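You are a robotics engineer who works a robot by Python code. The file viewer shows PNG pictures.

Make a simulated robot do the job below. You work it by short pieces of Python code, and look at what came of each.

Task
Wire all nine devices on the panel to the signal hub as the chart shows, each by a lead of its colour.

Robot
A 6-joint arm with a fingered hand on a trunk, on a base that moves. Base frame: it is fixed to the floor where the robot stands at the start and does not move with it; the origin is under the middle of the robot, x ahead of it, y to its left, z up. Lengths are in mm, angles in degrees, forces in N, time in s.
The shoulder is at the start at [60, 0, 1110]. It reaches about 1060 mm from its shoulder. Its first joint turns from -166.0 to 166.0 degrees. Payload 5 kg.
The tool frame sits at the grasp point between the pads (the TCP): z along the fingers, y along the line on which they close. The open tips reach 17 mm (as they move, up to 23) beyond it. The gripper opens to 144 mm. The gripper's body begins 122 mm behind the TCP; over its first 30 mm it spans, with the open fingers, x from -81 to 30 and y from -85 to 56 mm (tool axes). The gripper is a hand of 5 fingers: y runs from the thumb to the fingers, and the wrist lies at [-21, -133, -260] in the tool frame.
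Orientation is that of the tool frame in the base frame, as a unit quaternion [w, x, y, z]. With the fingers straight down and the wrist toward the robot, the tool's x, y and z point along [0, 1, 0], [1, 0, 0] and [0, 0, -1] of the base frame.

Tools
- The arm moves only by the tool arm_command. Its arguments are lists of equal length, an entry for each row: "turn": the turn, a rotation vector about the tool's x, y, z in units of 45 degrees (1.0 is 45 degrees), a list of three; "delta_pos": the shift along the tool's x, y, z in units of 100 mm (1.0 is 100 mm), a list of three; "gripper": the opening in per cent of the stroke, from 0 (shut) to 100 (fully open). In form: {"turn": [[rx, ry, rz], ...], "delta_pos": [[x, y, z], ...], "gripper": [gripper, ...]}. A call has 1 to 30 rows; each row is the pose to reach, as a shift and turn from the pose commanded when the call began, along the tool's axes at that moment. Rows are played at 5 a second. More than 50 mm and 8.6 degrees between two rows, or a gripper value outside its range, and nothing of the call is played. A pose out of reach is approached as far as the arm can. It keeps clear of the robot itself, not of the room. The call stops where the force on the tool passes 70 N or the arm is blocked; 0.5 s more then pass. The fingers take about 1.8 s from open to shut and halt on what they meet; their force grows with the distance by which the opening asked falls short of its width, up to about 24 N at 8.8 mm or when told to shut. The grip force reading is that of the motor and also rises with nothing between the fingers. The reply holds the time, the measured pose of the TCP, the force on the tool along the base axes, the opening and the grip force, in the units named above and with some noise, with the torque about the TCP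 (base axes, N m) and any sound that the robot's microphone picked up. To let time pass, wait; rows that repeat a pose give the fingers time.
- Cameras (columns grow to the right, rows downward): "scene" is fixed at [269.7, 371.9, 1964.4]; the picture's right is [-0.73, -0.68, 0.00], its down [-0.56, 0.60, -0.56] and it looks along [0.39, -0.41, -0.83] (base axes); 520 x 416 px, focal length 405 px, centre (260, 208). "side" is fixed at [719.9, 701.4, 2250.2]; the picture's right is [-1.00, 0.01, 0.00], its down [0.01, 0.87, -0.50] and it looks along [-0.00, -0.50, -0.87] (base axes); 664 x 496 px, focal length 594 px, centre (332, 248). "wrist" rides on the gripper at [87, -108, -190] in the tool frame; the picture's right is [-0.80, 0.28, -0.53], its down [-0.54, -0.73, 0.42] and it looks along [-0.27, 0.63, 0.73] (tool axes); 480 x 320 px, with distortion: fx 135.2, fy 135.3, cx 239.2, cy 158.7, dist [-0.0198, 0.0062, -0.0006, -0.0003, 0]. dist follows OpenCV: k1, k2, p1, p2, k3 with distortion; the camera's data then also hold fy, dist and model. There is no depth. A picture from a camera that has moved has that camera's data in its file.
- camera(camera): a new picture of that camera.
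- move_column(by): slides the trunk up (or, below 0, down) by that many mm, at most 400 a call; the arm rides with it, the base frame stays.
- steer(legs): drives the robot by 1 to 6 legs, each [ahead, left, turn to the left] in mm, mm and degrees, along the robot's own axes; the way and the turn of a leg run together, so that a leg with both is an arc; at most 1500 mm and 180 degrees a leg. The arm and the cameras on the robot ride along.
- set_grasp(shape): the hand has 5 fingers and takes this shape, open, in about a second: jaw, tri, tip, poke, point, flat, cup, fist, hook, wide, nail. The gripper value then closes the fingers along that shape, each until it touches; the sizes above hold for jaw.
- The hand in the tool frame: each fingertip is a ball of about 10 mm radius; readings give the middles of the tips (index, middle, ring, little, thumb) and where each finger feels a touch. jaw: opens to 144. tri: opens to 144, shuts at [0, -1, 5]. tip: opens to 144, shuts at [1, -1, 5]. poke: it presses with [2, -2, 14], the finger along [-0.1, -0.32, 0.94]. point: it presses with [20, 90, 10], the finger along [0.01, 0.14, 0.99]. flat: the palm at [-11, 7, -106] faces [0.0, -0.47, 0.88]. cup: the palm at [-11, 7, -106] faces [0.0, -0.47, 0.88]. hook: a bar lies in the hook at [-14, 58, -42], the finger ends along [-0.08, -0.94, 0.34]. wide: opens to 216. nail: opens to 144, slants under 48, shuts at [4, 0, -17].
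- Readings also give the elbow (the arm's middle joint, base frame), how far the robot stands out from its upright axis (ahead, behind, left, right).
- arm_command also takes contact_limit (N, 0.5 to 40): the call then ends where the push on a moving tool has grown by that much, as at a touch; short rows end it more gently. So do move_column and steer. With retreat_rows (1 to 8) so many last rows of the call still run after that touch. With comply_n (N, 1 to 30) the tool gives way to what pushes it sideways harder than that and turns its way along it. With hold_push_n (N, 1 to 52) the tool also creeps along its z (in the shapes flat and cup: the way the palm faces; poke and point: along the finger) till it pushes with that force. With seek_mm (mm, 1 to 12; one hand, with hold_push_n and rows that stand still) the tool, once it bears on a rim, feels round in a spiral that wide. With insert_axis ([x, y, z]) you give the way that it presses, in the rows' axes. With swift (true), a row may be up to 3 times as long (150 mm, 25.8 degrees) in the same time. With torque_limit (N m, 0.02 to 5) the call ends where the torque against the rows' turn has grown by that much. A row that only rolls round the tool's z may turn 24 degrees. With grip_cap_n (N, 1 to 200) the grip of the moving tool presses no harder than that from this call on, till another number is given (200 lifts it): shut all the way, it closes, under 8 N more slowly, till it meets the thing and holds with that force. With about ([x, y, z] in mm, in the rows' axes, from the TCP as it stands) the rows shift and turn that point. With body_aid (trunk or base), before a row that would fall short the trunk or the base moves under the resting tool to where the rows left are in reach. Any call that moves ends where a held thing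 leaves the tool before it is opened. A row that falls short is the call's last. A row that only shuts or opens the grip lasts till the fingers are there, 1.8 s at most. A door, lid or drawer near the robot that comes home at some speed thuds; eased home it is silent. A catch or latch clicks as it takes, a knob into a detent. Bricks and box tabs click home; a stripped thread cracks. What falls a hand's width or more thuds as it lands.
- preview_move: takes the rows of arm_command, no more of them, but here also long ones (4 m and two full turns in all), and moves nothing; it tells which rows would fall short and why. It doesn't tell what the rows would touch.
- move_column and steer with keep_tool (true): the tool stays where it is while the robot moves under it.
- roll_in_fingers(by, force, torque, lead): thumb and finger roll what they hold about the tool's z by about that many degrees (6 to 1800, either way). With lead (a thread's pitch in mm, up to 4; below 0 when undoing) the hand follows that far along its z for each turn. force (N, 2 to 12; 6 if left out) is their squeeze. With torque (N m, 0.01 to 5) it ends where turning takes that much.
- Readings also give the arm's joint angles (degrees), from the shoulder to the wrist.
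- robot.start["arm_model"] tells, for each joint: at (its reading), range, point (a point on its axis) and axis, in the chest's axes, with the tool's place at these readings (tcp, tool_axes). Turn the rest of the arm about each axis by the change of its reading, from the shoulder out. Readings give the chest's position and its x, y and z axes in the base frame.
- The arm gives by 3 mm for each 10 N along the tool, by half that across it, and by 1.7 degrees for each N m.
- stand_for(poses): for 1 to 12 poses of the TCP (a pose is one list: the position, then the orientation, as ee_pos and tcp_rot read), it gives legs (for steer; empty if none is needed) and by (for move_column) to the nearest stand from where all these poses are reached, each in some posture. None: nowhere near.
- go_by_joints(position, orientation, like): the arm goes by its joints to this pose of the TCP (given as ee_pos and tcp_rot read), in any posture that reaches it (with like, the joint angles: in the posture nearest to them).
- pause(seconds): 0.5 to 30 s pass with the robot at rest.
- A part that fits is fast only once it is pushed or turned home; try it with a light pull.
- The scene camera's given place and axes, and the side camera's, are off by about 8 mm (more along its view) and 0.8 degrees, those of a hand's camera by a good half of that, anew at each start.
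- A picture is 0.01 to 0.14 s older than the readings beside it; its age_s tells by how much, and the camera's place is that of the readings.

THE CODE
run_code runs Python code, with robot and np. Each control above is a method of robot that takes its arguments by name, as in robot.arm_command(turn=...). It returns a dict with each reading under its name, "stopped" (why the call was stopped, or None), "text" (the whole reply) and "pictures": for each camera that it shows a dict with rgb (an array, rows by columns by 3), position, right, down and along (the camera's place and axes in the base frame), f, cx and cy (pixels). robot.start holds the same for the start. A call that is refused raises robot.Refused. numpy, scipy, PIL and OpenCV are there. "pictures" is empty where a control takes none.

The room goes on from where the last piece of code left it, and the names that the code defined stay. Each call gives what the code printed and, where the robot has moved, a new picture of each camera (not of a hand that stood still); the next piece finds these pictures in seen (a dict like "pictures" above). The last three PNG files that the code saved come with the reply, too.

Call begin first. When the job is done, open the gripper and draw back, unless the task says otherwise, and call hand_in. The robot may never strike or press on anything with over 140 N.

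Request:
begin()

```text
The code runs in /workdir/runs/start0.
clock: 0.0
ee_pos: [359.5, -358.0, 1221.2]
tcp_rot: [0.0, 0.707, 0.708, -0.001]
contact_force: [-0.4, -0.3, 0.1]
torque: [0.0, 0.02, 0.01]
gripper_width: 143.8
gripper_force: 0.1
shape: jaw
fingertips: [[9.3, 81.0, 4.8], [-16.2, 81.7, 6.9], [-39.6, 83.7, -0.9], [-60.1, 79.6, -26.8], [-0.7, -82.8, 3.2]]
joint angles: [66.4, -6.1, 0.0, 99.3, 9.6, 87.3, -98.1]
elbow: [58.2, -1.9, 1466.4]
trunk travel left (down, up): [-519.0, 71.0]
robot x, y, heading: [1.2, -0.5, 0.0]
stands out: [467.0, 319.0, 319.0, 446.0]
chest position: [1.0, -1.4, 1110.0]
chest axes: [[1.0, 0.0, -0.0001], [0.0, 1.0, 0.0004], [0.0001, -0.0004, 1.0]]
at 0 s; pictures: scene, wrist, side
```

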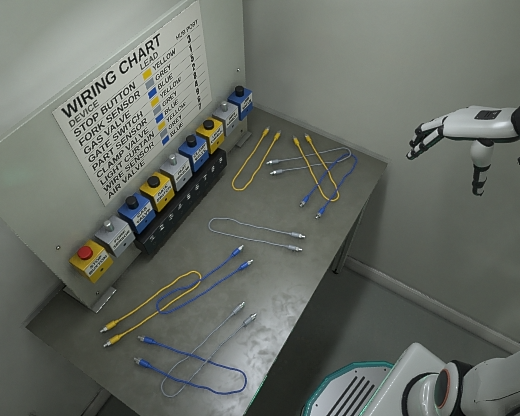

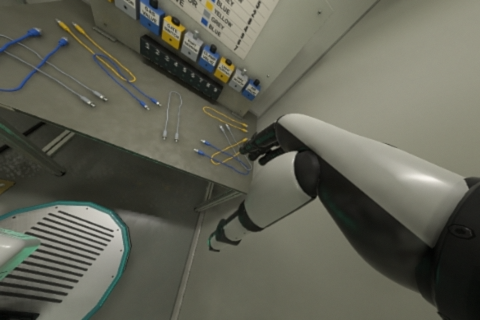

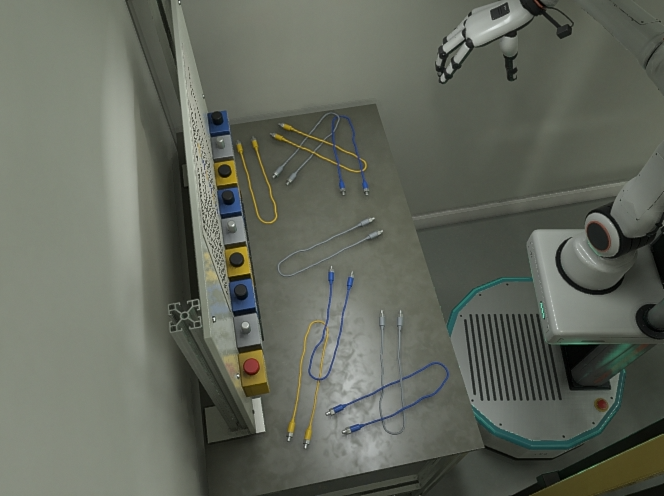

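```python
import json, cv2, time
from PIL import Image
print({k:v for k,v in robot.start.items() if k!='pictures'})
for k,p in robot.start['pictures'].items():
    print(k,{a:(b if a!='rgb' else b.shape) for a,b in p.items()})
def up(rgb,name,box=None,s=3):
    im=Image.fromarray(np.asarray(rgb).astype(np.uint8))
    if box is not None: im=im.crop(box)
    im=im.resize((int(im.width*s),int(im.height*s)),Image.BICUBIC); im.save(name)
P=robot.start['pictures']
up(P['scene']['rgb'],'a.png',(40,0,300,300),5)
up(P['side']['rgb'],'b.png',(160,80,490,480),3.5)
up(P['wrist']['rgb'],'c.png',(0,0,300,200),5)
```

```text
{'stopped': None, 'text': 'clock: 0.0\nee_pos: [359.5, -358.0, 1221.2]\ntcp_rot: [0.0, 0.707, 0.708, -0.001]\ncontact_force: [-0.4, -0.3, 0.1]\ntorque: [0.0, 0.02, 0.01]\ngripper_width: 143.8\ngripper_force: 0.1\nshape: jaw\nfingertips: [[9.3, 81.0, 4.8], [-16.2, 81.7, 6.9], [-39.6, 83.7, -0.9], [-60.1, 79.6, -26.8], [-0.7, -82.8, 3.2]]\njoint angles: [66.4, -6.1, 0.0, 99.3, 9.6, 87.3, -98.1]\nelbow: [58.2, -1.9, 1466.4]\ntrunk travel left (down, up): [-519.0, 71.0]\nrobot x, y, heading: [1.2, -0.5, 0.0]\nstands out: [467.0, 319.0, 319.0, 446.0]\nchest position: [1.0, -1.4, 1110.0]\nchest axes: [[1.0, 0.0, -0.0001], [0.0, 1.0, 0.0004], [0.0001, -0.0004, 1.0]]', 'clock': 0.0, 'ee_pos': [359.5, -358.0, 1221.2], 'tcp_rot': [0.0, 0.707, 0.708, -0.001], 'contact_force': [-0.4, -0.3, 0.1], 'torque': [0.0, 0.02, 0.01], 'gripper_width': 143.8, 'gripper_force': 0.1, 'shape': 'jaw', 'fingertips': [[9.3, 81.0, 4.8], [-16.2, 81.7, 6.9], [-39.6, 83.7, -0.9], [-60.1, 79.6, -26.8], [-0.7, -82.8, 3.2]], 'joint angles': [66.4, -6.1, 0.0, 99.3, 9.6, 87.3, -98.1], 'elbow': [58.2, -1.9, 1466.4], 'trunk travel left (down, up)': [-519.0, 71.0], 'robot x, y, heading': [1.2, -0.5, 0.0],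 'stands out': [467.0, 319.0, 319.0, 446.0], 'chest position': [1.0, -1.4, 1110.0], 'chest axes': [[1.0, 0.0, -0.0001], [0.0, 1.0, 0.0004], [0.0001, -0.0004, 1.0]], 'arm_model': {'at': [66.35, -6.11, 0.0, 99.33, 9.63, 87.27, -98.13], 'range': [[-164.0, 164.0], [-84.0, 118.0], [0.0, 0.0], [2.0, 147.0], [-164.0, 164.0], [-164.0, 164.0], [-172.0, 172.0]], 'point': [[59.9, 0.4, -171.4], [59.9, 0.5, 0.3], [55.3, 10.9, 105.8], [60.3, -0.5, 356.1], [113.8, -122.6, 387.9], [225.5, -377.7, 372.4], [267.6, -377.8, 316.5]], 'axis': [[0.0001, -0.0004, -1.0], [0.916, 0.4011, -0.0001], [0.0, 0.0, 0.0], [0.916, 0.4011, -0.0001], [0.4005, -0.9146, -0.0557], [0.9856, -0.1224, 0.1167], [0.602, -0.0004, -0.7985]], 'slides': [False, False, False, False, False, False, False], 'tcp': [358.9, -356.6, 112.2], 'tool_axes': [[0.0, 1.0, -0.0005], [1.0, 0.0, 0.0002], [0.0002, -0.0005, -1.0]]}}
scene {'position': array([ 269.7,  371.9, 1964.4]), 'right': array([-0.7318, -0.6816,  0.    ]), 'down': array([-0.5624,  0.6038, -0.565 ]), 'along': array([ 0.3851, -0.4134, -0.8251]), 'f': 405.4, 'cx': 260.0, 'cy': 208.0, 'age_s': 0.035, 'rgb': (416, 520, 3)}
wrist {'position': array([ 250.6, -269.9, 1410.6]), 'right': array([ 0.284 , -0.7971,  0.5329]), 'down': array([-0.7256, -0.542 , -0.424 ]), 'along': array([ 0.6268, -0.2662, -0.7323]), 'f': 135.2, 'cx': 239.2, 'cy': 158.7, 'fy': 135.3, 'dist': array([-0.0198,  0.0062, -0.0006, -0.0003,  0.    ]), 'model': 'radial', 'age_s': 0.034, 'rgb': (320, 480, 3)}
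side {'position': array([ 719.9,  701.4, 2250.2]), 'right': array([-1.    ,  0.0091,  0.    ]), 'down': array([ 0.0079,  0.8683, -0.496 ]), 'along': array([-0.0045, -0.496 , -0.8683]), 'f': 594.1, 'cx': 332.0, 'cy': 248.0, 'age_s': 0.033, 'rgb': (496, 664, 3)}
at 0 s; pictures: a.png, b.png, c.png
```

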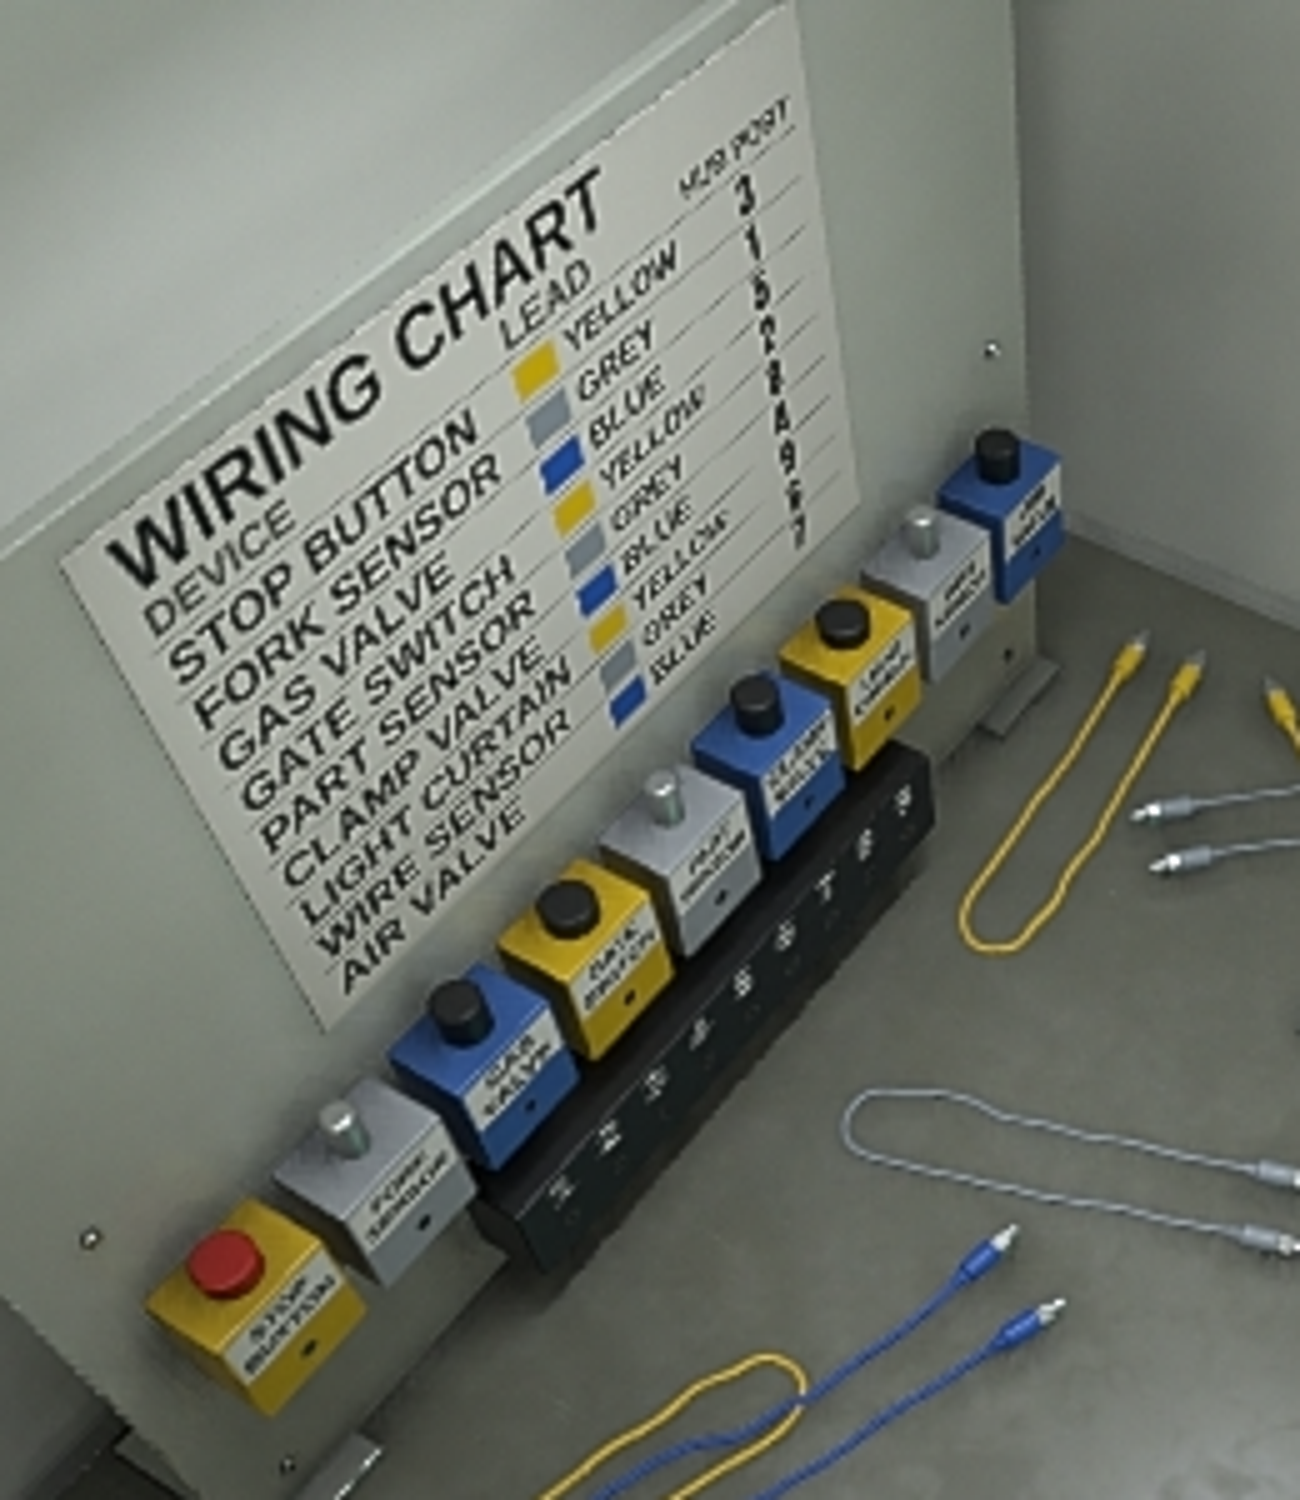

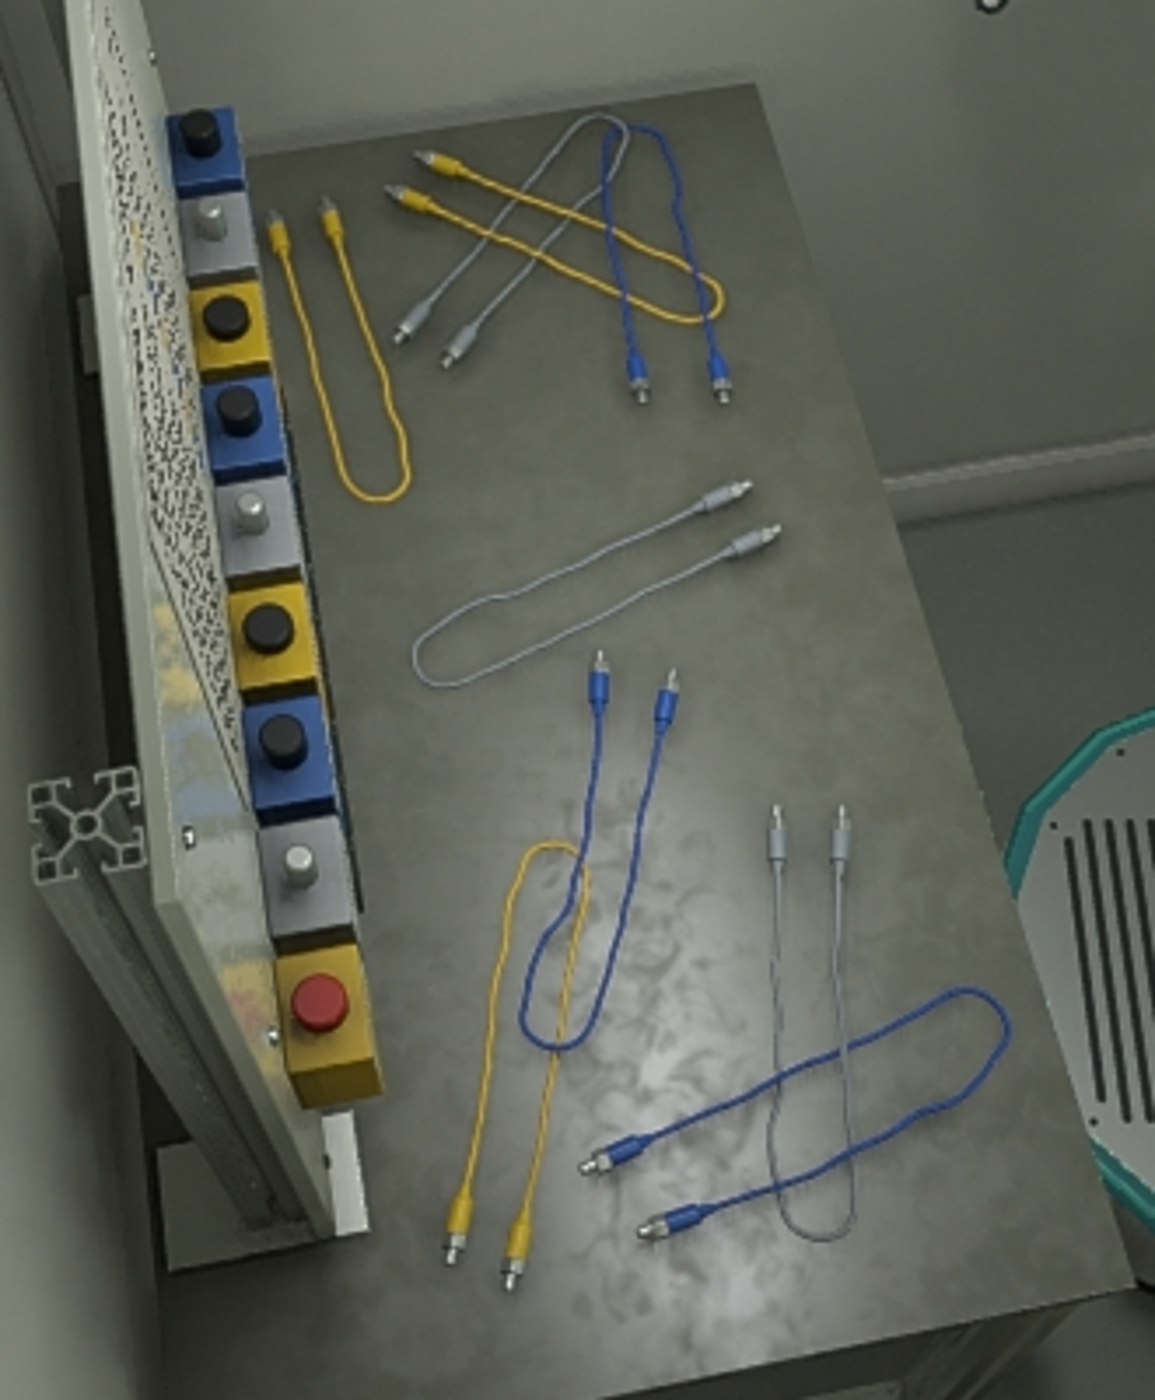

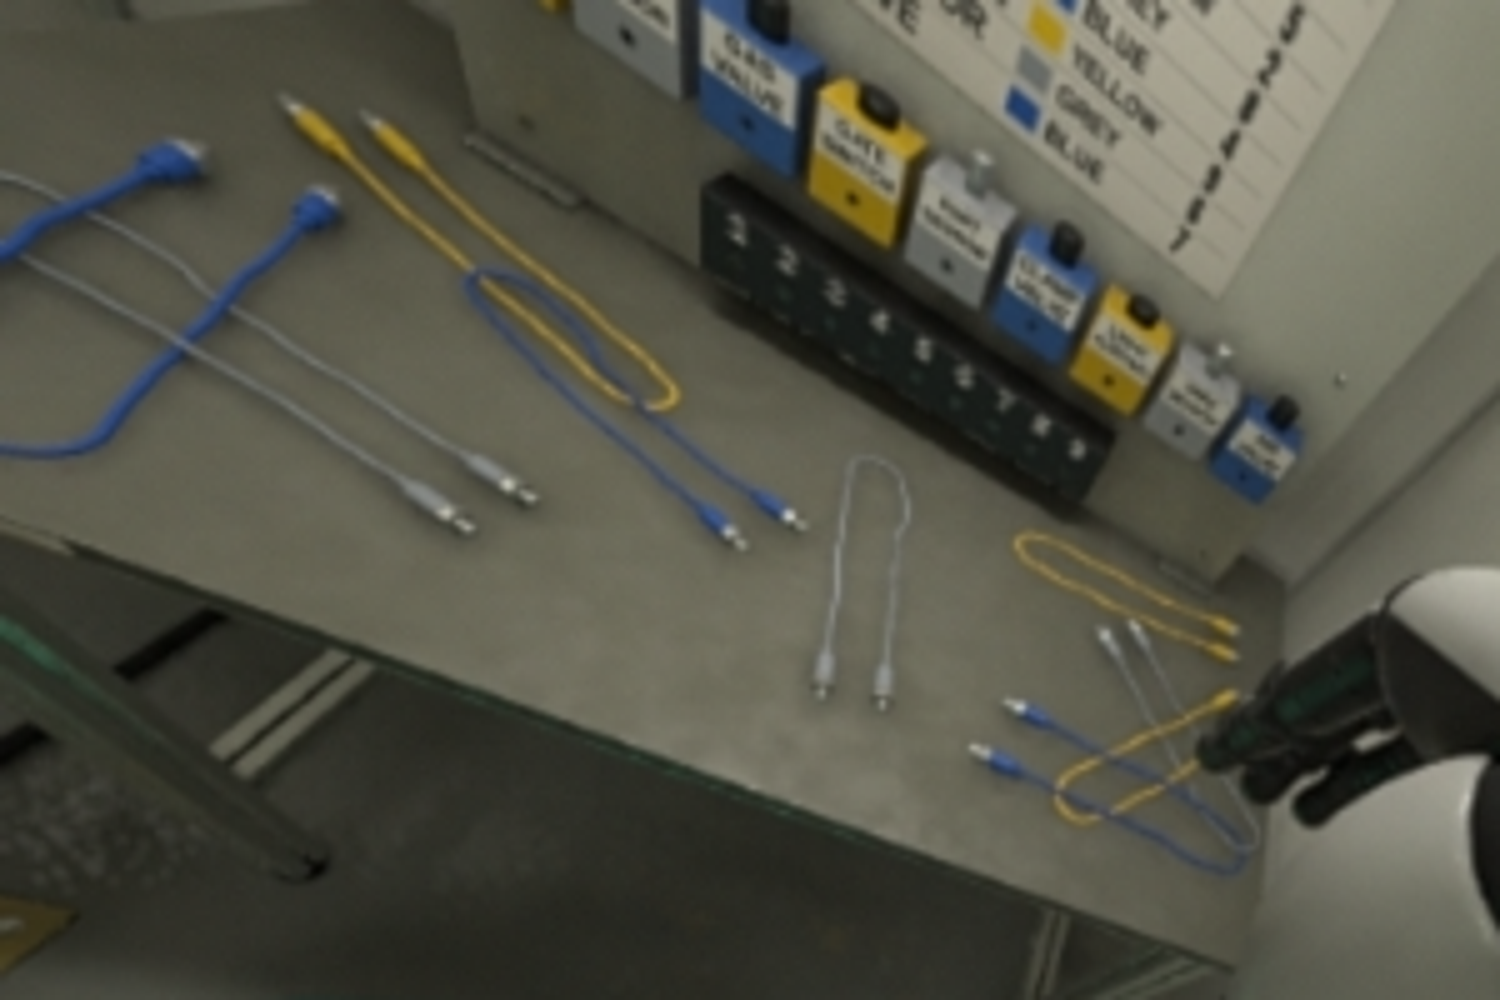

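```python
from scipy.spatial.transform import Rotation as Rot
from scipy.optimize import least_squares
np.set_printoptions(precision=1,suppress=True,linewidth=150)
def camR(p):
    R=np.array([p['right'],p['down'],p['along']],float)
    U,S,Vt=np.linalg.svd(R); return U@Vt
def camK(p):
    return np.array([[p['f'],0,p['cx']],[0,p.get('fy',p['f']),p['cy']],[0,0,1.]]), np.array(p.get('dist',np.zeros(5)),float)
def proj(p,X):
    X=np.atleast_2d(np.array(X,float)); R=camR(p); K,d=camK(p)
    Y=(X-p['position'])@R.T
    x=Y[:,0]/Y[:,2]; y=Y[:,1]/Y[:,2]; r2=x*x+y*y
    k=1+d[0]*r2+d[1]*r2*r2+d[4]*r2**3
    xd=x*k+2*d[2]*x*y+d[3]*(r2+2*x*x); yd=y*k+d[2]*(r2+2*y*y)+2*d[3]*x*y
    return np.stack([K[0,0]*xd+K[0,2],K[1,1]*yd+K[1,2]],1)
def ray(p,uv):
    K,d=camK(p)
    n=cv2.undistortPointsIter(np.array(uv,float).reshape(-1,1,2),K,d,None,None,(3,50,1e-9)).reshape(-1,2)[0]
    v=camR(p).T@np.array([n[0],n[1],1.]); return np.array(p['position'],float),v/np.linalg.norm(v)
def tri(obs):
    A=np.zeros((3,3));b=np.zeros(3);rs=[ray(p,uv) for p,uv in obs]
    for o,v in rs:
        M=np.eye(3)-np.outer(v,v);A+=M;b+=M@o
    X=np.linalg.solve(A,b)
    return X,[round(float(np.linalg.norm(np.cross(X-o,v))),1) for o,v in rs]
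def onplane(p,uv,pt,n):
    o,v=ray(p,uv); n=np.array(n,float); return o+v*((np.array(pt,float)-o)@n)/(v@n)
def onz(p,uv,z): return onplane(p,uv,[0,0,z],[0,0,1])
S,D,W=P['scene'],P['side'],P['wrist']
def a2s(x,y): return (40+x/5-.5,y/5-.5)
def b2d(x,y): return (160+x/3.5-.5,80+y/3.5-.5)
def c2w(x,y): return (x/5-.5,y/5-.5)
print('corner',tri([(S,(389,162)),(D,b2d(757,84))]))
print('stop',tri([(S,a2s(224,1258)),(D,b2d(319,1000))]))
print('air',tri([(S,a2s(997,443)),(D,b2d(200,125))]))
print('gate',tri([(S,a2s(567,903)),(D,b2d(268,626))]))
print('greyplug',tri([(S,a2s(1275,1170)),(D,b2d(718,497)),(W,c2w(884,680))]))
print('blueplug',tri([(S,a2s(980,1260)),(D,b2d(599,685)),(W,c2w(768,505))]))
print('blueplug',tri([(S,a2s(1020,1330)),(D,b2d(666,705)),(W,c2w(715,520))]))
for n,a,c in [('fork',(424,1222),(628,37)),('gas',(531,1106),(747,123)),('gate',(630,997),(853,198)),('part',(722,897),(947,265)),('clamp',(809,802),(1032,325)),('light',(889,715),(1108,380)),('wire',(964,632),(1179,430)),('air',(1036,553),(1243,477))]:
    print(n,tri([(S,a2s(*a)),(W,c2w(*c))]))
for n,a,c in [('1',(561,1192),(737,228)),('5',(743,984),(923,349)),('9',(904,800),(1077,447))]:
    print(n,tri([(S,a2s(*a)),(W,c2w(*c))]))
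```

```text
corner (array([ 573.4, -603.9,  885.2]), [11.2, 11.2])
stop (array([ 876. ,  321.9, 1128.2]), [1.0, 1.0])
air (array([ 993.4, -308. , 1152.6]), [5.1, 5.1])
gate (array([ 921.1,   83.6, 1132.2]), [2.7, 2.7])
greyplug (array([ 620.6, -160.4,  887.2]), [11.6, 3.1, 12.8])
blueplug (array([710.9,   6.4, 888.8]), [9.2, 6.4, 14.8])
blueplug (array([662.9,  21.4, 887.2]), [7.7, 5.3, 12.0])
fork (array([ 859.1,  240.4, 1062.5]), [8.1, 8.1])
gas (array([ 874.7,  160.7, 1062.5]), [8.6, 8.6])
gate (array([ 891.4,   80.6, 1062.3]), [9.0, 9.0])
part (array([ 908.1,    0.8, 1061.3]), [9.3, 9.3])
clamp (array([ 924.4,  -79.6, 1061.2]), [9.9, 9.9])
light (array([ 941.4, -159.3, 1059.5]), [10.5, 10.5])
wire (array([ 959.9, -240.5, 1058. ]), [10.6, 10.6])
air (array([ 978. , -322.7, 1055.9]), [11.7, 11.7])
1 (array([872.8, 164.8, 979.9]), [8.8, 8.8])
5 (array([906.8,   1.5, 978.9]), [9.9, 9.9])
9 (array([ 939.6, -162.1,  980.6]), [11.0, 11.0])
at 0 s; pictures: none, as the robot has not moved
```

```python
print('wall floor',onz(D,(420,229),0),onz(D,(560,210),0),onz(S,(345,268),0),onz(S,(500,340),0))
print('table',[onz(D,uv,880) for uv in [(376,104),(484,448),(232,124),(240,494)]])
for i in range(4):
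    r=robot.pause(seconds=0.5); print(r['ee_pos'],r['tcp_rot'],r['contact_force'],r['chest position'],r['joint angles'])
r=robot.set_grasp(shape='tip'); print(r['text'])
def grab(cam,n=4):
    ps=[robot.camera(camera=cam)['pictures'][cam] for i in range(n)]
    p=dict(ps[0]); p['rgb']=np.mean([np.asarray(q['rgb'],float) for q in ps],0)
    for k in ['position','right','down','along']: p[k]=np.mean([q[k] for q in ps],0)
    return p
c=robot.camera(camera='side'); print(c['text'])
up(c['pictures']['side']['rgb'],'a.png',(400,0,620,120),5)
c=robot.camera(camera='scene')
up(c['pictures']['scene']['rgb'],'b.png',(380,80,520,220),6)
```

```text
wall floor [ 316.4 -677.6    0. ] [-325.8 -772.7    0. ] [ 590.6 -637.5    0. ] [-180.4 -835.7    0. ]
table [array([ 572.5, -591.3,  880. ]), array([378.9, 434.9, 880. ]), array([1010.4, -514.6,  880. ]), array([915.9, 525.5, 880. ])]
[359.5, -358.0, 1221.3] [0.0, 0.707, 0.708, -0.001] [-0.3, 0.5, -0.4] [1.0, -1.4, 1110.0] [66.4, -6.1, 0.0, 99.3, 9.6, 87.3, -98.1]
[359.5, -358.0, 1221.2] [0.0, 0.707, 0.708, -0.001] [-0.1, -1.0, -0.1] [1.0, -1.4, 1110.0] [66.4, -6.1, 0.0, 99.3, 9.6, 87.3, -98.1]
[359.5, -358.0, 1221.2] [0.0, 0.707, 0.708, -0.001] [-0.3, 0.3, 0.7] [1.0, -1.4, 1110.0] [66.4, -6.1, 0.0, 99.3, 9.6, 87.3, -98.1]
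[359.5, -358.0, 1221.2] [0.0, 0.707, 0.708, -0.001] [0.8, 0.0, 0.8] [1.0, -1.4, 1110.0] [66.4, -6.1, 0.0, 99.3, 9.6, 87.3, -98.1]
clock: 2.9
ee_pos: [359.3, -358.0, 1221.5]
tcp_rot: [0.0, 0.707, 0.707, -0.001]
contact_force: [-0.7, 0.4, -0.3]
torque: [-0.01, -0.02, 0.01]
gripper_width: 135.9
gripper_force: 0.1
shape: tip
fingertips: [[0.6, 79.9, 3.8], [-12.9, -4.6, -61.8], [-35.9, -9.2, -76.1], [-51.2, -12.8, -79.5], [-0.7, -82.8, 3.2]]
joint angles: [66.4, -6.2, 0.0, 99.4, 9.6, 87.2, -98.1]
elbow: [59.3, 0.3, 1467.4]
trunk travel left (down, up): [-519.0, 71.0]
robot x, y, heading: [1.2, -0.5, 0.0]
stands out: [452.0, 319.0, 319.0, 446.0]
chest position: [1.0, -1.4, 1110.0]
chest axes: [[1.0, 0.0, -0.0001], [0.0, 1.0, 0.0004], [0.0001, -0.0004, 1.0]]
taken
at 3 s; pictures: scene, wrist, side, a.png, b.png
```

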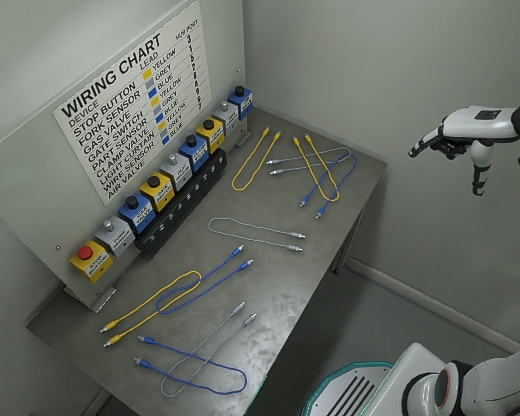

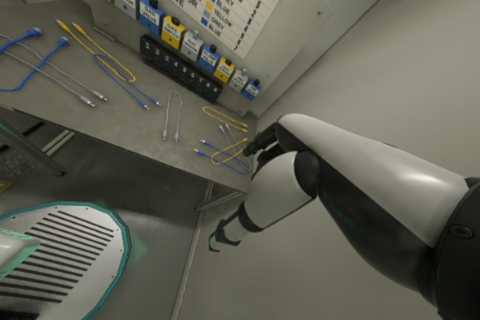

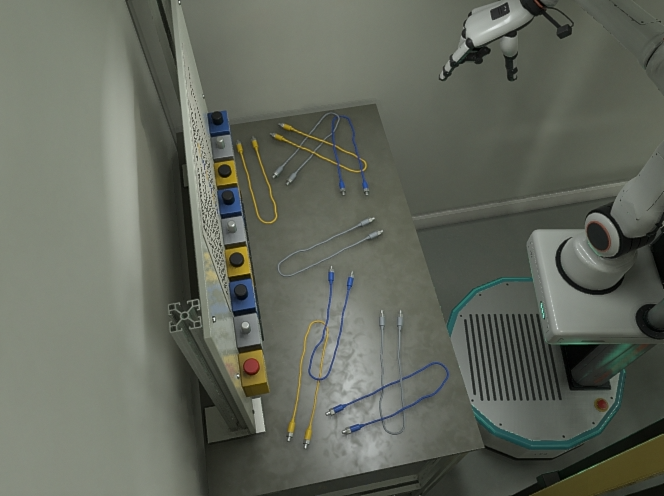

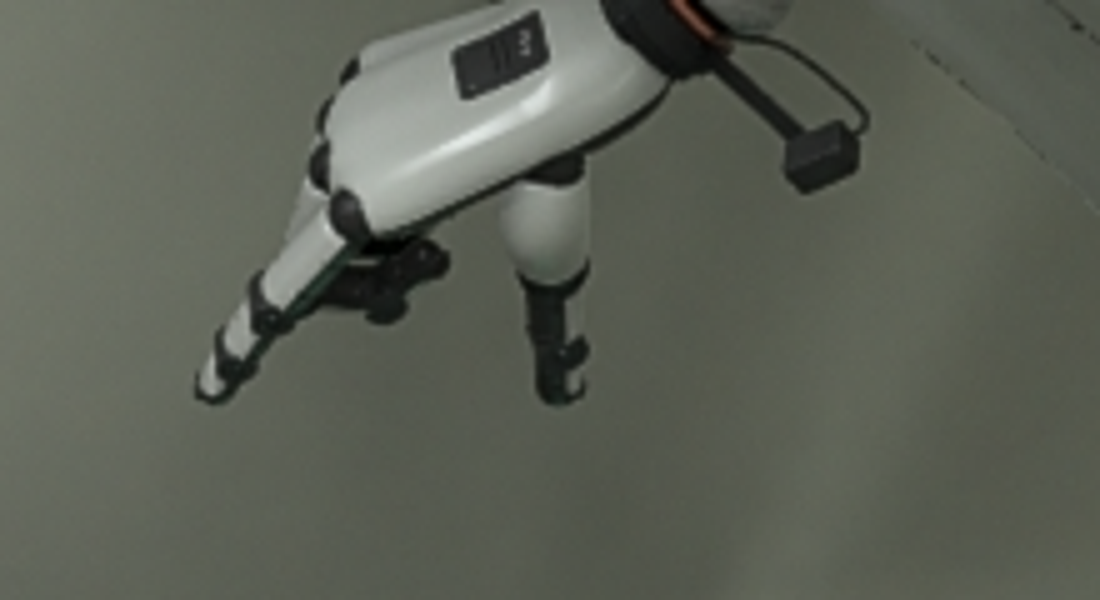

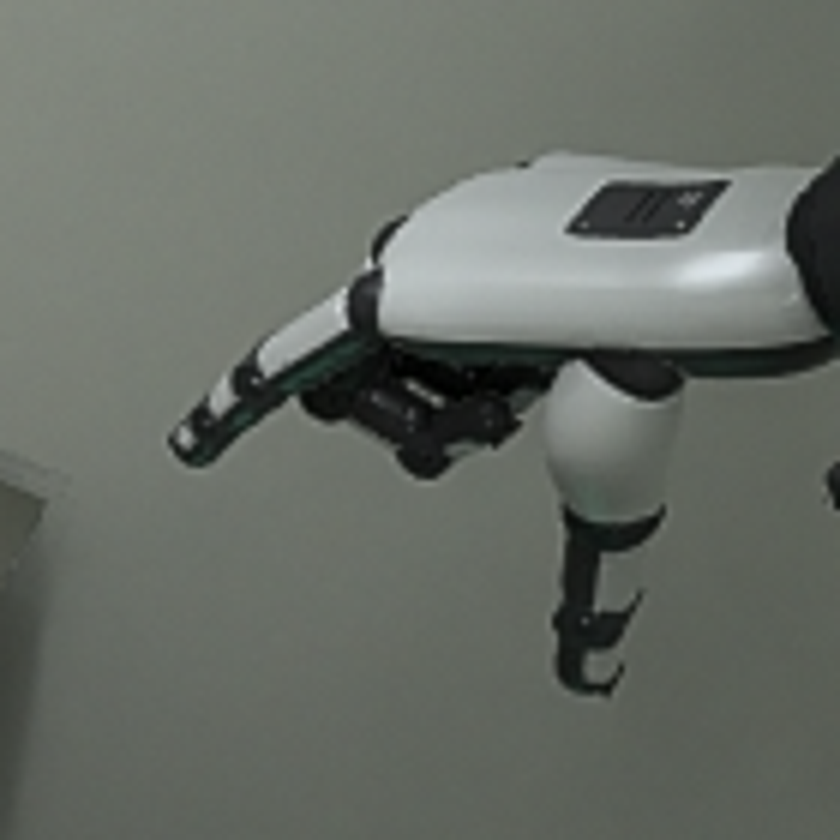

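```python
AM=robot.start['arm_model']
JI=[0,1,3,4,5,6]
JAT=np.array(AM['at']);JP=np.array(AM['point']);JA=np.array(AM['axis']);JR=np.array(AM['range'])
T0=np.array(AM['tcp']);R0=np.array(AM['tool_axes']).T
def q2R(q): return Rot.from_quat([q[1],q[2],q[3],q[0]]).as_matrix()
def R2q(R):
    x,y,z,w=Rot.from_matrix(R).as_quat(); return [float(w),float(x),float(y),float(z)]
def rv(v): return Rot.from_rotvec(np.array(v,float)).as_matrix()
def unit(v): v=np.array(v,float); return v/np.linalg.norm(v)
ST={'last':r}
def chest():
    r=ST['last']; return np.array(r['chest position']),np.array(r['chest axes']).T
def fk(q,ch=None,pts=False):
    cp,cR=ch if ch is not None else chest()
    R=cR.copy();t=cp.copy();out=[];ax=[]
    for j in JI:
        out.append(R@JP[j]+t);ax.append(R@JA[j])
        Rj=rv(unit(JA[j])*np.radians(q[j]-JAT[j]))
        t=R@(JP[j]-Rj@JP[j])+t;R=R@Rj
    if pts: return R@T0+t,R@R0,np.array(out),np.array(ax)
    return R@T0+t,R@R0
def ik(p,R,q0,ch=None,it=60):
    q=np.array(q0,float)
    for i in range(it):
        t,Rt,o,a=fk(q,ch,True)
        e=np.r_[p-t,300*Rot.from_matrix(R@Rt.T).as_rotvec()]
        if np.linalg.norm(e)<0.05: break
        J=np.array([np.r_[np.cross(a[k],t-o[k]),300*a[k]] for k in range(6)]).T
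        dq=J.T@np.linalg.solve(J@J.T+np.eye(6)*25,e)
        m=np.abs(dq).max()
        if m>0.3: dq*=0.3/m
        q[JI]+=np.degrees(dq)
        q=np.clip(q,JR[:,0],JR[:,1])
    return q,float(np.linalg.norm(e))
def pose():
    r=ST['last']; return np.array(r['ee_pos'],float),q2R(r['tcp_rot'])
def jq(): return np.array(ST['last']['joint angles'],float)
ST['cmd']=pose();ST['grip']=100
def note(r,resync=False):
    ST['last']=r
    if resync or r['stopped']: ST['cmd']=pose()
    return r
def brief(r=None):
    r=r or ST['last']
    ex={k:v for k,v in r.items() if k not in robot.start and k not in('pictures',)}
    print('t',r['clock'],'p',r['ee_pos'],'F',r['contact_force'],'w',r['gripper_width'],'gf',r['gripper_force'],'q',r['joint angles'],'STOP:'+str(r['stopped']) if r['stopped'] else '',ex if ex else '')
def interp(p0,R0_,p1,R1,step=30,astep=6):
    w=Rot.from_matrix(R0_.T@R1).as_rotvec()
    n=max(1,int(np.ceil(max(np.linalg.norm(p1-p0)/step,np.degrees(np.linalg.norm(w))/astep))))
    return [(p0+(p1-p0)*(i/n),R0_@rv(w*i/n)) for i in range(1,n+1)]
def rows_of(ps,g):
    p0,Rc=ST['cmd']
    return dict(turn=[(np.degrees(Rot.from_matrix(Rc.T@R).as_rotvec())/45).tolist() for p,R in ps],
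      delta_pos=[(Rc.T@(p-p0)/100).tolist() for p,R in ps],gripper=[float(x) for x in (g if hasattr(g,'__len__') else [g]*len(ps))])
def play(ps,g=None,**kw):
    if g is not None: ST['grip']=g
    for i in range(0,len(ps),30):
        c=ps[i:i+30]
        r=robot.arm_command(**rows_of(c,ST['grip']),**kw)
        ST['cmd']=(np.array(c[-1][0],float),c[-1][1]); note(r)
        if r['stopped']: break
    return r
def goto(p,R=None,g=None,step=30,astep=6,hold=0,**kw):
    p0,Rc=ST['cmd']; R=Rc if R is None else R; p=np.array(p,float)
    ps=interp(p0,Rc,p,R,step,astep)+[(p,R)]*hold
    return play(ps,g,**kw)
def perr():
    p,R=pose();pc,Rc=ST['cmd']; return p-pc,np.degrees(Rot.from_matrix(R@Rc.T).as_rotvec())
def grip(g,n=1,**kw): return play([ST['cmd']]*n,g,**kw)
def Rtool(yaw,tilt,roll=0):
    # plug axis horizontal at heading yaw; tool leaned back by tilt; roll about plug axis
    d=np.array([np.cos(np.radians(yaw)),np.sin(np.radians(yaw)),0]);Z=np.array([0,0,1.]);a=np.radians(tilt)
    x=np.cos(a)*d+np.sin(a)*Z;z=np.sin(a)*d-np.cos(a)*Z
    return rv(d*np.radians(roll))@np.array([x,np.cross(z,x),z]).T
print(fk(jq())[0],pose()[0])
for g in [50,25,15,8,0]:
    r=grip(g,2); print(g,r['gripper_width'],r['gripper_force'],r['fingertips'])
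print(r['text'])
c=robot.camera(camera='scene');up(c['pictures']['scene']['rgb'],'b.png',(380,80,520,220),6)
c=robot.camera(camera='wrist');up(c['pictures']['wrist']['rgb'],'a.png',(160,80,400,280),4)
for tilt in [25,35,45]:
  for roll in [-30,0,30]:
    for p in [(840,320,1060),(880,0,960),(950,-320,1060)]:
        q,e=ik(np.array(p,float),Rtool(11.7,tilt,roll),jq(),it=200); print(tilt,roll,p,q,round(e,1))
```

```text
[ 359.3 -358.2 1222.1] [ 359.3 -358.  1221.5]
50 71.1 0.1 [[-0.4, 46.0, 5.9], [-13.1, -5.0, -67.2], [-34.6, -10.3, -78.3], [-52.5, -12.2, -86.8], [-0.1, -48.1, 4.0]]
25 33.7 0.1 [[0.0, 27.2, 6.1], [-11.7, -6.1, -67.1], [-34.3, -9.7, -78.7], [-52.0, -11.4, -87.7], [-0.3, -28.1, 4.7]]
15 20.6 0.1 [[0.6, 20.6, 6.0], [-11.7, -6.1, -67.1], [-34.7, -10.2, -78.2], [-51.9, -12.5, -87.4], [-0.1, -21.8, 4.4]]
8 10.8 0.0 [[0.8, 15.2, 6.3], [-12.1, -5.2, -66.7], [-35.7, -10.8, -78.5], [-51.8, -12.5, -87.9], [-0.4, -16.8, 3.9]]
0 0.0 23.8 [[2.6, 7.2, 6.5], [-12.1, -6.0, -71.6], [-35.2, -9.9, -82.9], [-51.3, -10.0, -92.7], [0.5, -7.0, 3.6]]
clock: 12.0
ee_pos: [359.5, -358.0, 1221.2]
tcp_rot: [0.0, 0.707, 0.708, -0.001]
contact_force: [0.0, 1.0, -0.6]
mean force: [0.0, 0.19, -0.31]
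torque: [0.03, 0.01, -0.01]
gripper_width: 0.0
gripper_force: 23.8
shape: tip
fingertips: [[2.6, 7.2, 6.5], [-12.1, -6.0, -71.6], [-35.2, -9.9, -82.9], [-51.3, -10.0, -92.7], [0.5, -7.0, 3.6]]
joint angles: [66.4, -6.1, 0.0, 99.3, 9.6, 87.3, -98.1]
elbow: [57.3, -0.8, 1467.3]
joints allow a turn about the tool's z of: [170.0, -60.0]
trunk travel left (down, up): [-519.0, 71.0]
robot x, y, heading: [1.2, -0.5, 0.0]
stands out: [419.0, 319.0, 319.0, 446.0]
chest position: [1.0, -1.4, 1110.0]
chest axes: [[1.0, 0.0, -0.0001], [0.0, 1.0, 0.0004], [0.0001, -0.0004, 1.0]]
25 -30 (840, 320, 1060) [ -40.6   81.3    0.     5.7 -112.2  121.8   71. ] 36.9
25 -30 (880, 0, 960) [ -17.1   54.8    0.    68.5 -104.1   79.2  119.3] 0.0
25 -30 (950, -320, 1060) [  9.6  58.1   0.   47.8 -92.7  53.1 102.6] 0.0
25 0 (840, 320, 1060) [-34.2  75.8   0.    2.  -81.  115.2  76.6] 9.9
25 0 (880, 0, 960) [ -9.   46.9   0.   67.9 -65.1  59.1 107.6] 0.0
25 0 (950, -320, 1060) [ 16.3  66.8   0.   19.2 -43.7  67.7  58.3] 20.6
25 30 (840, 320, 1060) [-24.5  52.8   0.   38.4 -38.7  85.1  94.5] 0.0
25 30 (880, 0, 960) [  1.9  48.5   0.   59.9 -21.3  58.7  77.4] 0.0
25 30 (950, -320, 1060) [ 24.3  74.7   0.    2.  -23.1  95.2  42.3] 85.4
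35 -30 (840, 320, 1060) [ -41.1   71.1    0.    27.2 -109.   107.7   94.9] 0.0
35 -30 (880, 0, 960) [-16.3  51.    0.   79.3 107.2 -73.1  -0.9] 0.0
35 -30 (950, -320, 1060) [ 11.7  52.6   0.   60.8  95.6 -42.8 -29.3] 0.0
35 0 (840, 320, 1060) [-35.4  54.4   0.   44.3 -75.7  88.1 111.2] 0.0
35 0 (880, 0, 960) [ -8.8  42.5   0.   79.5 -75.1  47.2 130.8] 0.0
35 0 (950, -320, 1060) [ 17.6  58.2   0.   37.6 -39.7  47.5  74.1] 0.0
35 30 (840, 320, 1060) [-26.2  43.7   0.   57.  -39.4  66.4 114.4] 0.0
35 30 (880, 0, 960) [  1.6  42.4   0.   73.7 -18.9  40.4  91.7] 0.0
35 30 (950, -320, 1060) [ 25.1  73.    0.    6.7 -16.5  83.2  50. ] 50.8
45 -30 (840, 320, 1060) [ -41.2   60.2    0.    51.1 -111.3   97.1  119.2] 0.0
45 -30 (880, 0, 960) [-15.   49.4   0.   87.2  93.2 -71.2  16.1] 0.0
45 -30 (950, -320, 1060) [  14.3   46.     0.    81.9  164.    36.9 -172. ] 274.8
45 0 (840, 320, 1060) [-36.4  48.2   0.   59.5 -81.3  76.8 132.5] 0.0
45 0 (880, 0, 960) [ -8.7  40.4   0.   88.2 107.5 -40.8  -0.6] 0.0
45 0 (950, -320, 1060) [ 18.9  51.1   0.   54.6 -41.9  27.4  93.9] 0.0
45 30 (840, 320, 1060) [-28.3  39.1   0.   68.6 -46.9  54.  135.5] 0.0
45 30 (880, 0, 960) [  0.8  38.7   0.   84.  -24.2  24.1 112. ] 0.0
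45 30 (950, -320, 1060) [25.6 67.5  0.  19.6 -7.5 65.9 58. ] 13.1
at 12 s; pictures: scene, wrist, side, b.png, a.png
```

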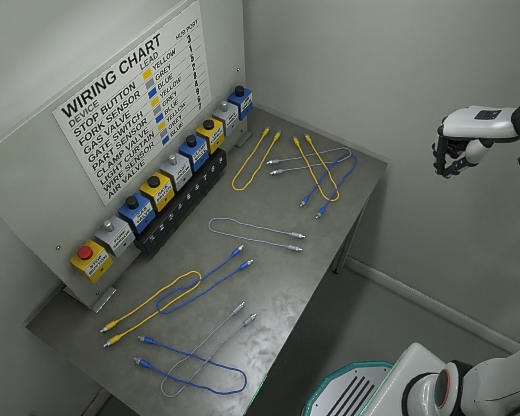

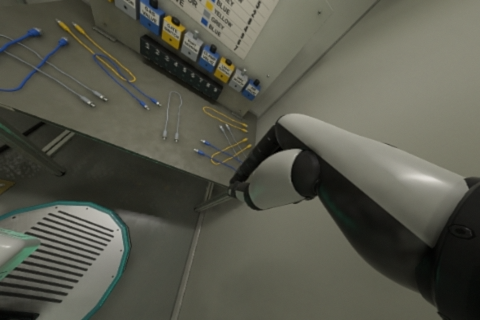

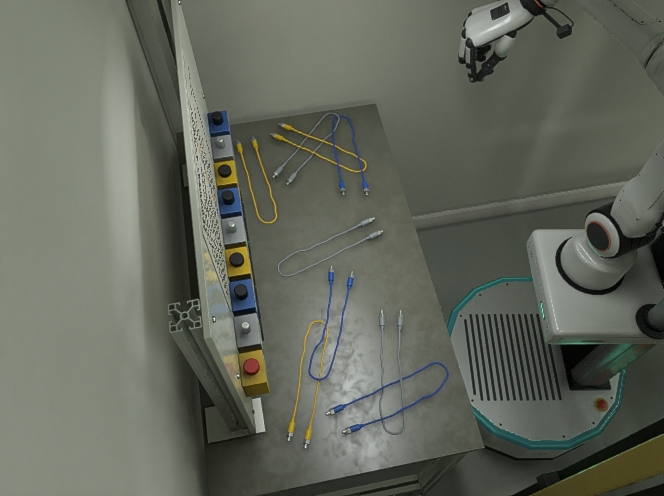

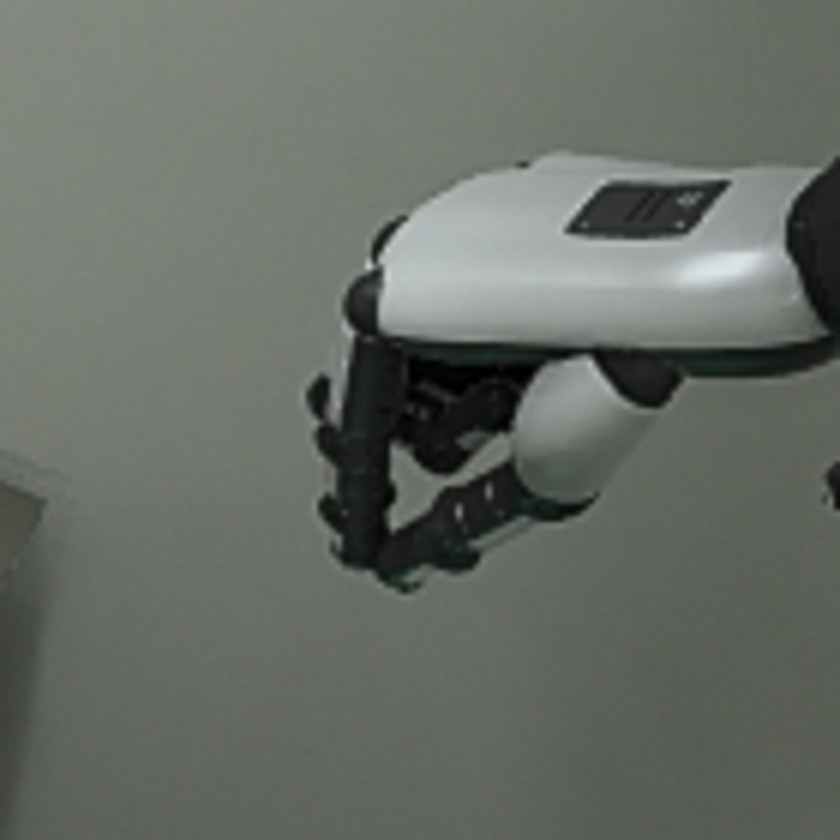

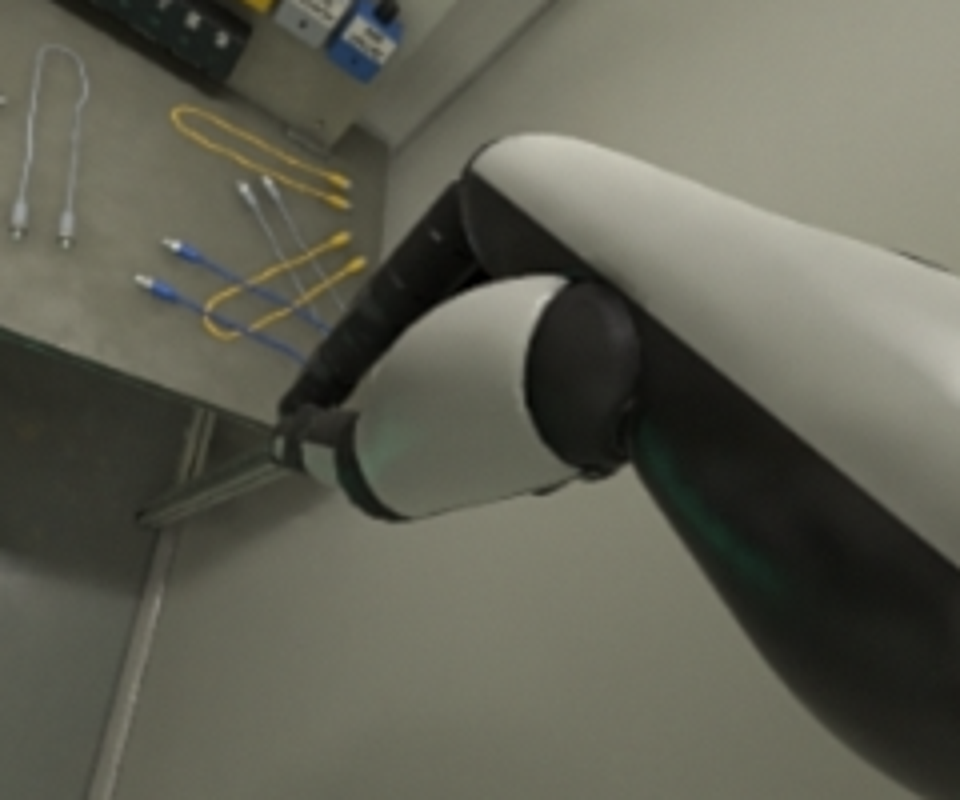

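```python
def simpath(ps,q0=None,ch=None):
    q=jq() if q0 is None else np.array(q0,float); out=[];mx=0;mj=0
    for p,R in ps:
        qn,e=ik(np.array(p,float),R,q,ch); mx=max(mx,e); mj=max(mj,np.abs(qn-q).max()); q=qn; out.append(q)
    return np.array(out),mx,mj
def chk(p,R):
    qs,e,mj=simpath(interp(*ST['cmd'],np.array(p,float),R)); print('path err',round(e,1),'maxstep',round(mj,1),'end',qs[-1]); return e<1 and mj<25
grip(20)
p1,R1=(600,-100,1200),Rtool(11.7,35)
if chk(p1,R1):
    r=goto(p1,R1,hold=2);brief();print(perr())
VIEWS=[]
def view(n=3):
    r=note(robot.pause(seconds=0.5)); w=grab('wrist',n); w['pose']=pose(); w['q']=jq(); VIEWS.append(w); return w
w=view();up(w['rgb'],'a.png',None,3)
```

```text
path err 0.0 maxstep 19.5 end [  0.4 -15.8   0.  119.7 -58.4  51.8 100.3]
t 17.8 p [488.8, -216.4, 1211.4] F [-0.1, 0.1, 0.0] w 28.7 gf 0.1 q [37.9, -23.8, 0.0, 121.3, 7.8, 44.8, -11.5]  {'out of reach, approached as far as the arm can': "row 9 (row 9: the arm would meet the robot's body; short by 20.0 mm and 5.0 degrees)", "joints allow a turn about the tool's z of": [150.0, -110.0]}
(array([-111.2, -116.4,   11.4]), array([-13.3,  10.8,  34.4]))
at 18 s; pictures: scene, wrist, side, a.png
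```

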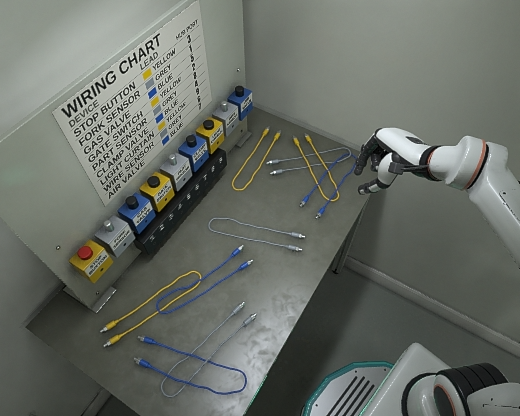

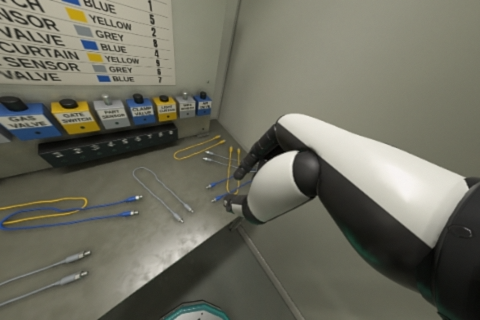

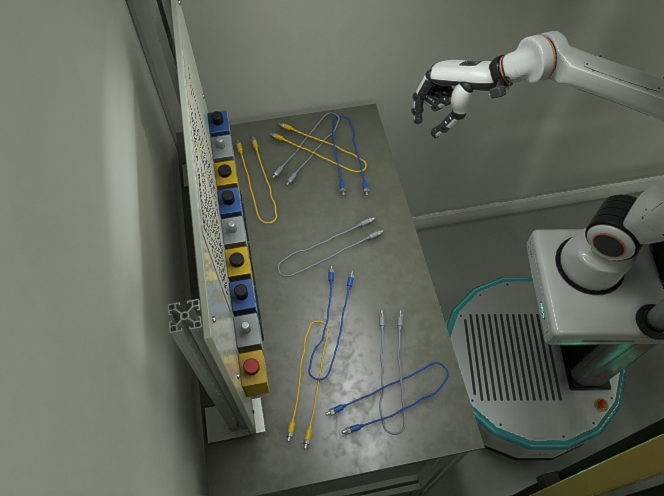

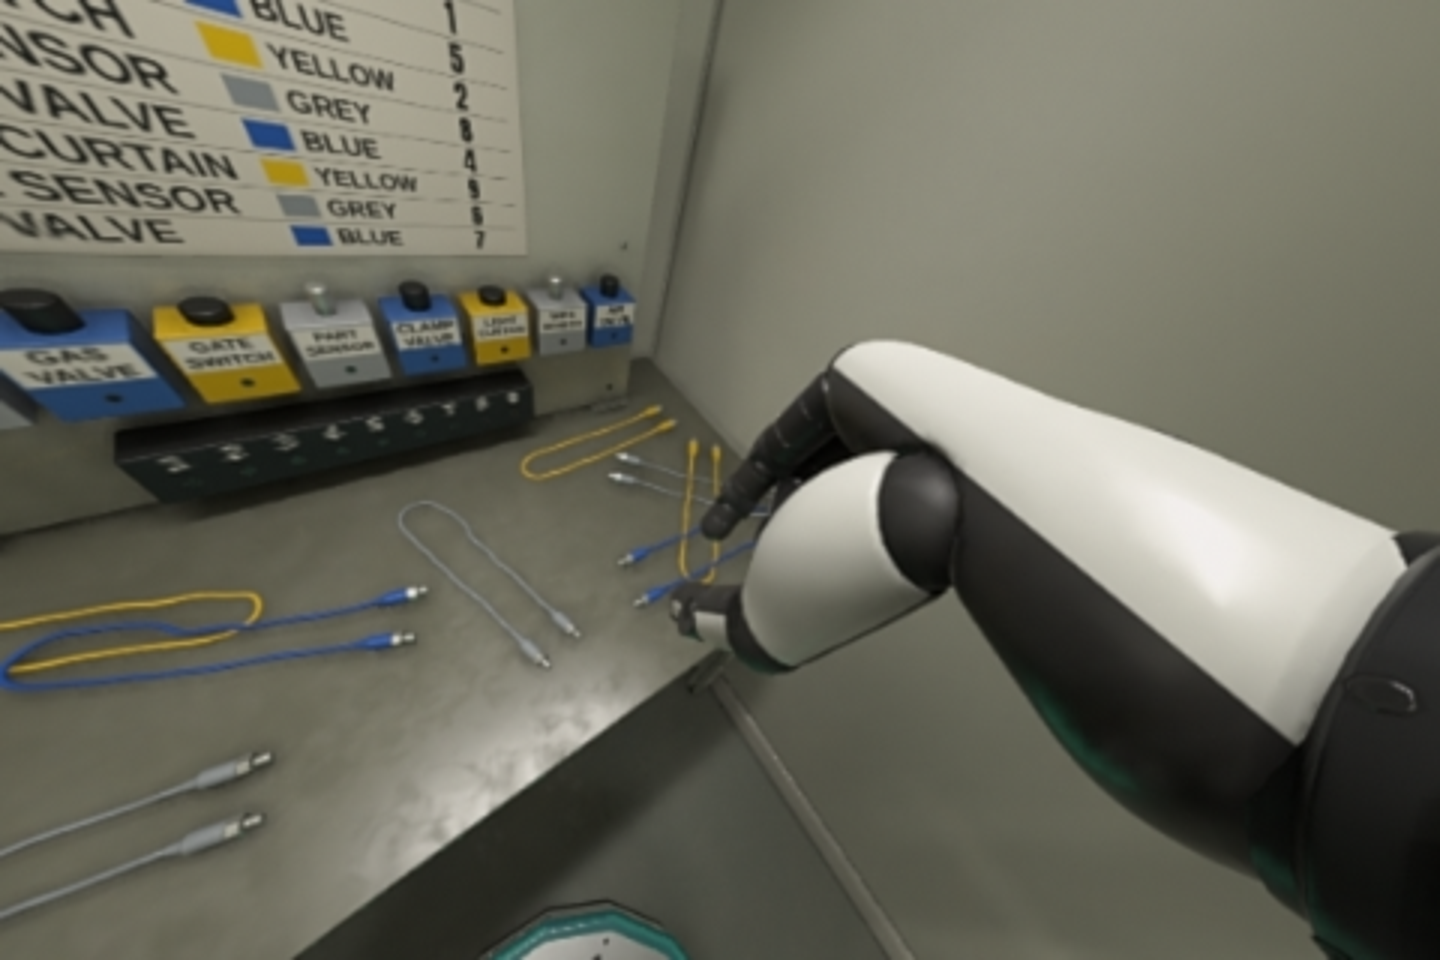

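```python
def short(r): return any('out of reach' in k for k in r)
def note(r,resync=False):
    ST['last']=r
    if resync or r['stopped'] or short(r): ST['cmd']=pose()
    return r
def play(ps,g=None,**kw):
    if g is not None: ST['grip']=g
    for i in range(0,len(ps),30):
        c=ps[i:i+30]
        r=robot.arm_command(**rows_of(c,ST['grip']),**kw)
        ST['cmd']=(np.array(c[-1][0],float),c[-1][1]); note(r)
        if r['stopped'] or short(r): break
    return r
def prev(ps): return robot.preview_move(**rows_of(ps,ST['grip']))['text']
ST['cmd']=pose()
p1,R1=np.array((700,-100,1130.)),Rtool(11.7,35)
print(chk(p1,R1)); t=prev(interp(*ST['cmd'],p1,R1));print(t)
```

```text
path err 0.0 maxstep 17.5 end [  0.4   3.2   0.  110.5 -64.6  44.1 113.7]
True
every row is in reach
fingertips at the last pose, as now bent (base frame): [[708.0, -125.0, 1124.0], [652.0, -107.0, 1177.0], [625.0, -107.0, 1173.0], [607.0, -110.0, 1172.0], [697.0, -76.0, 1126.0]]
at 18 s; pictures: scene, wrist, side
```

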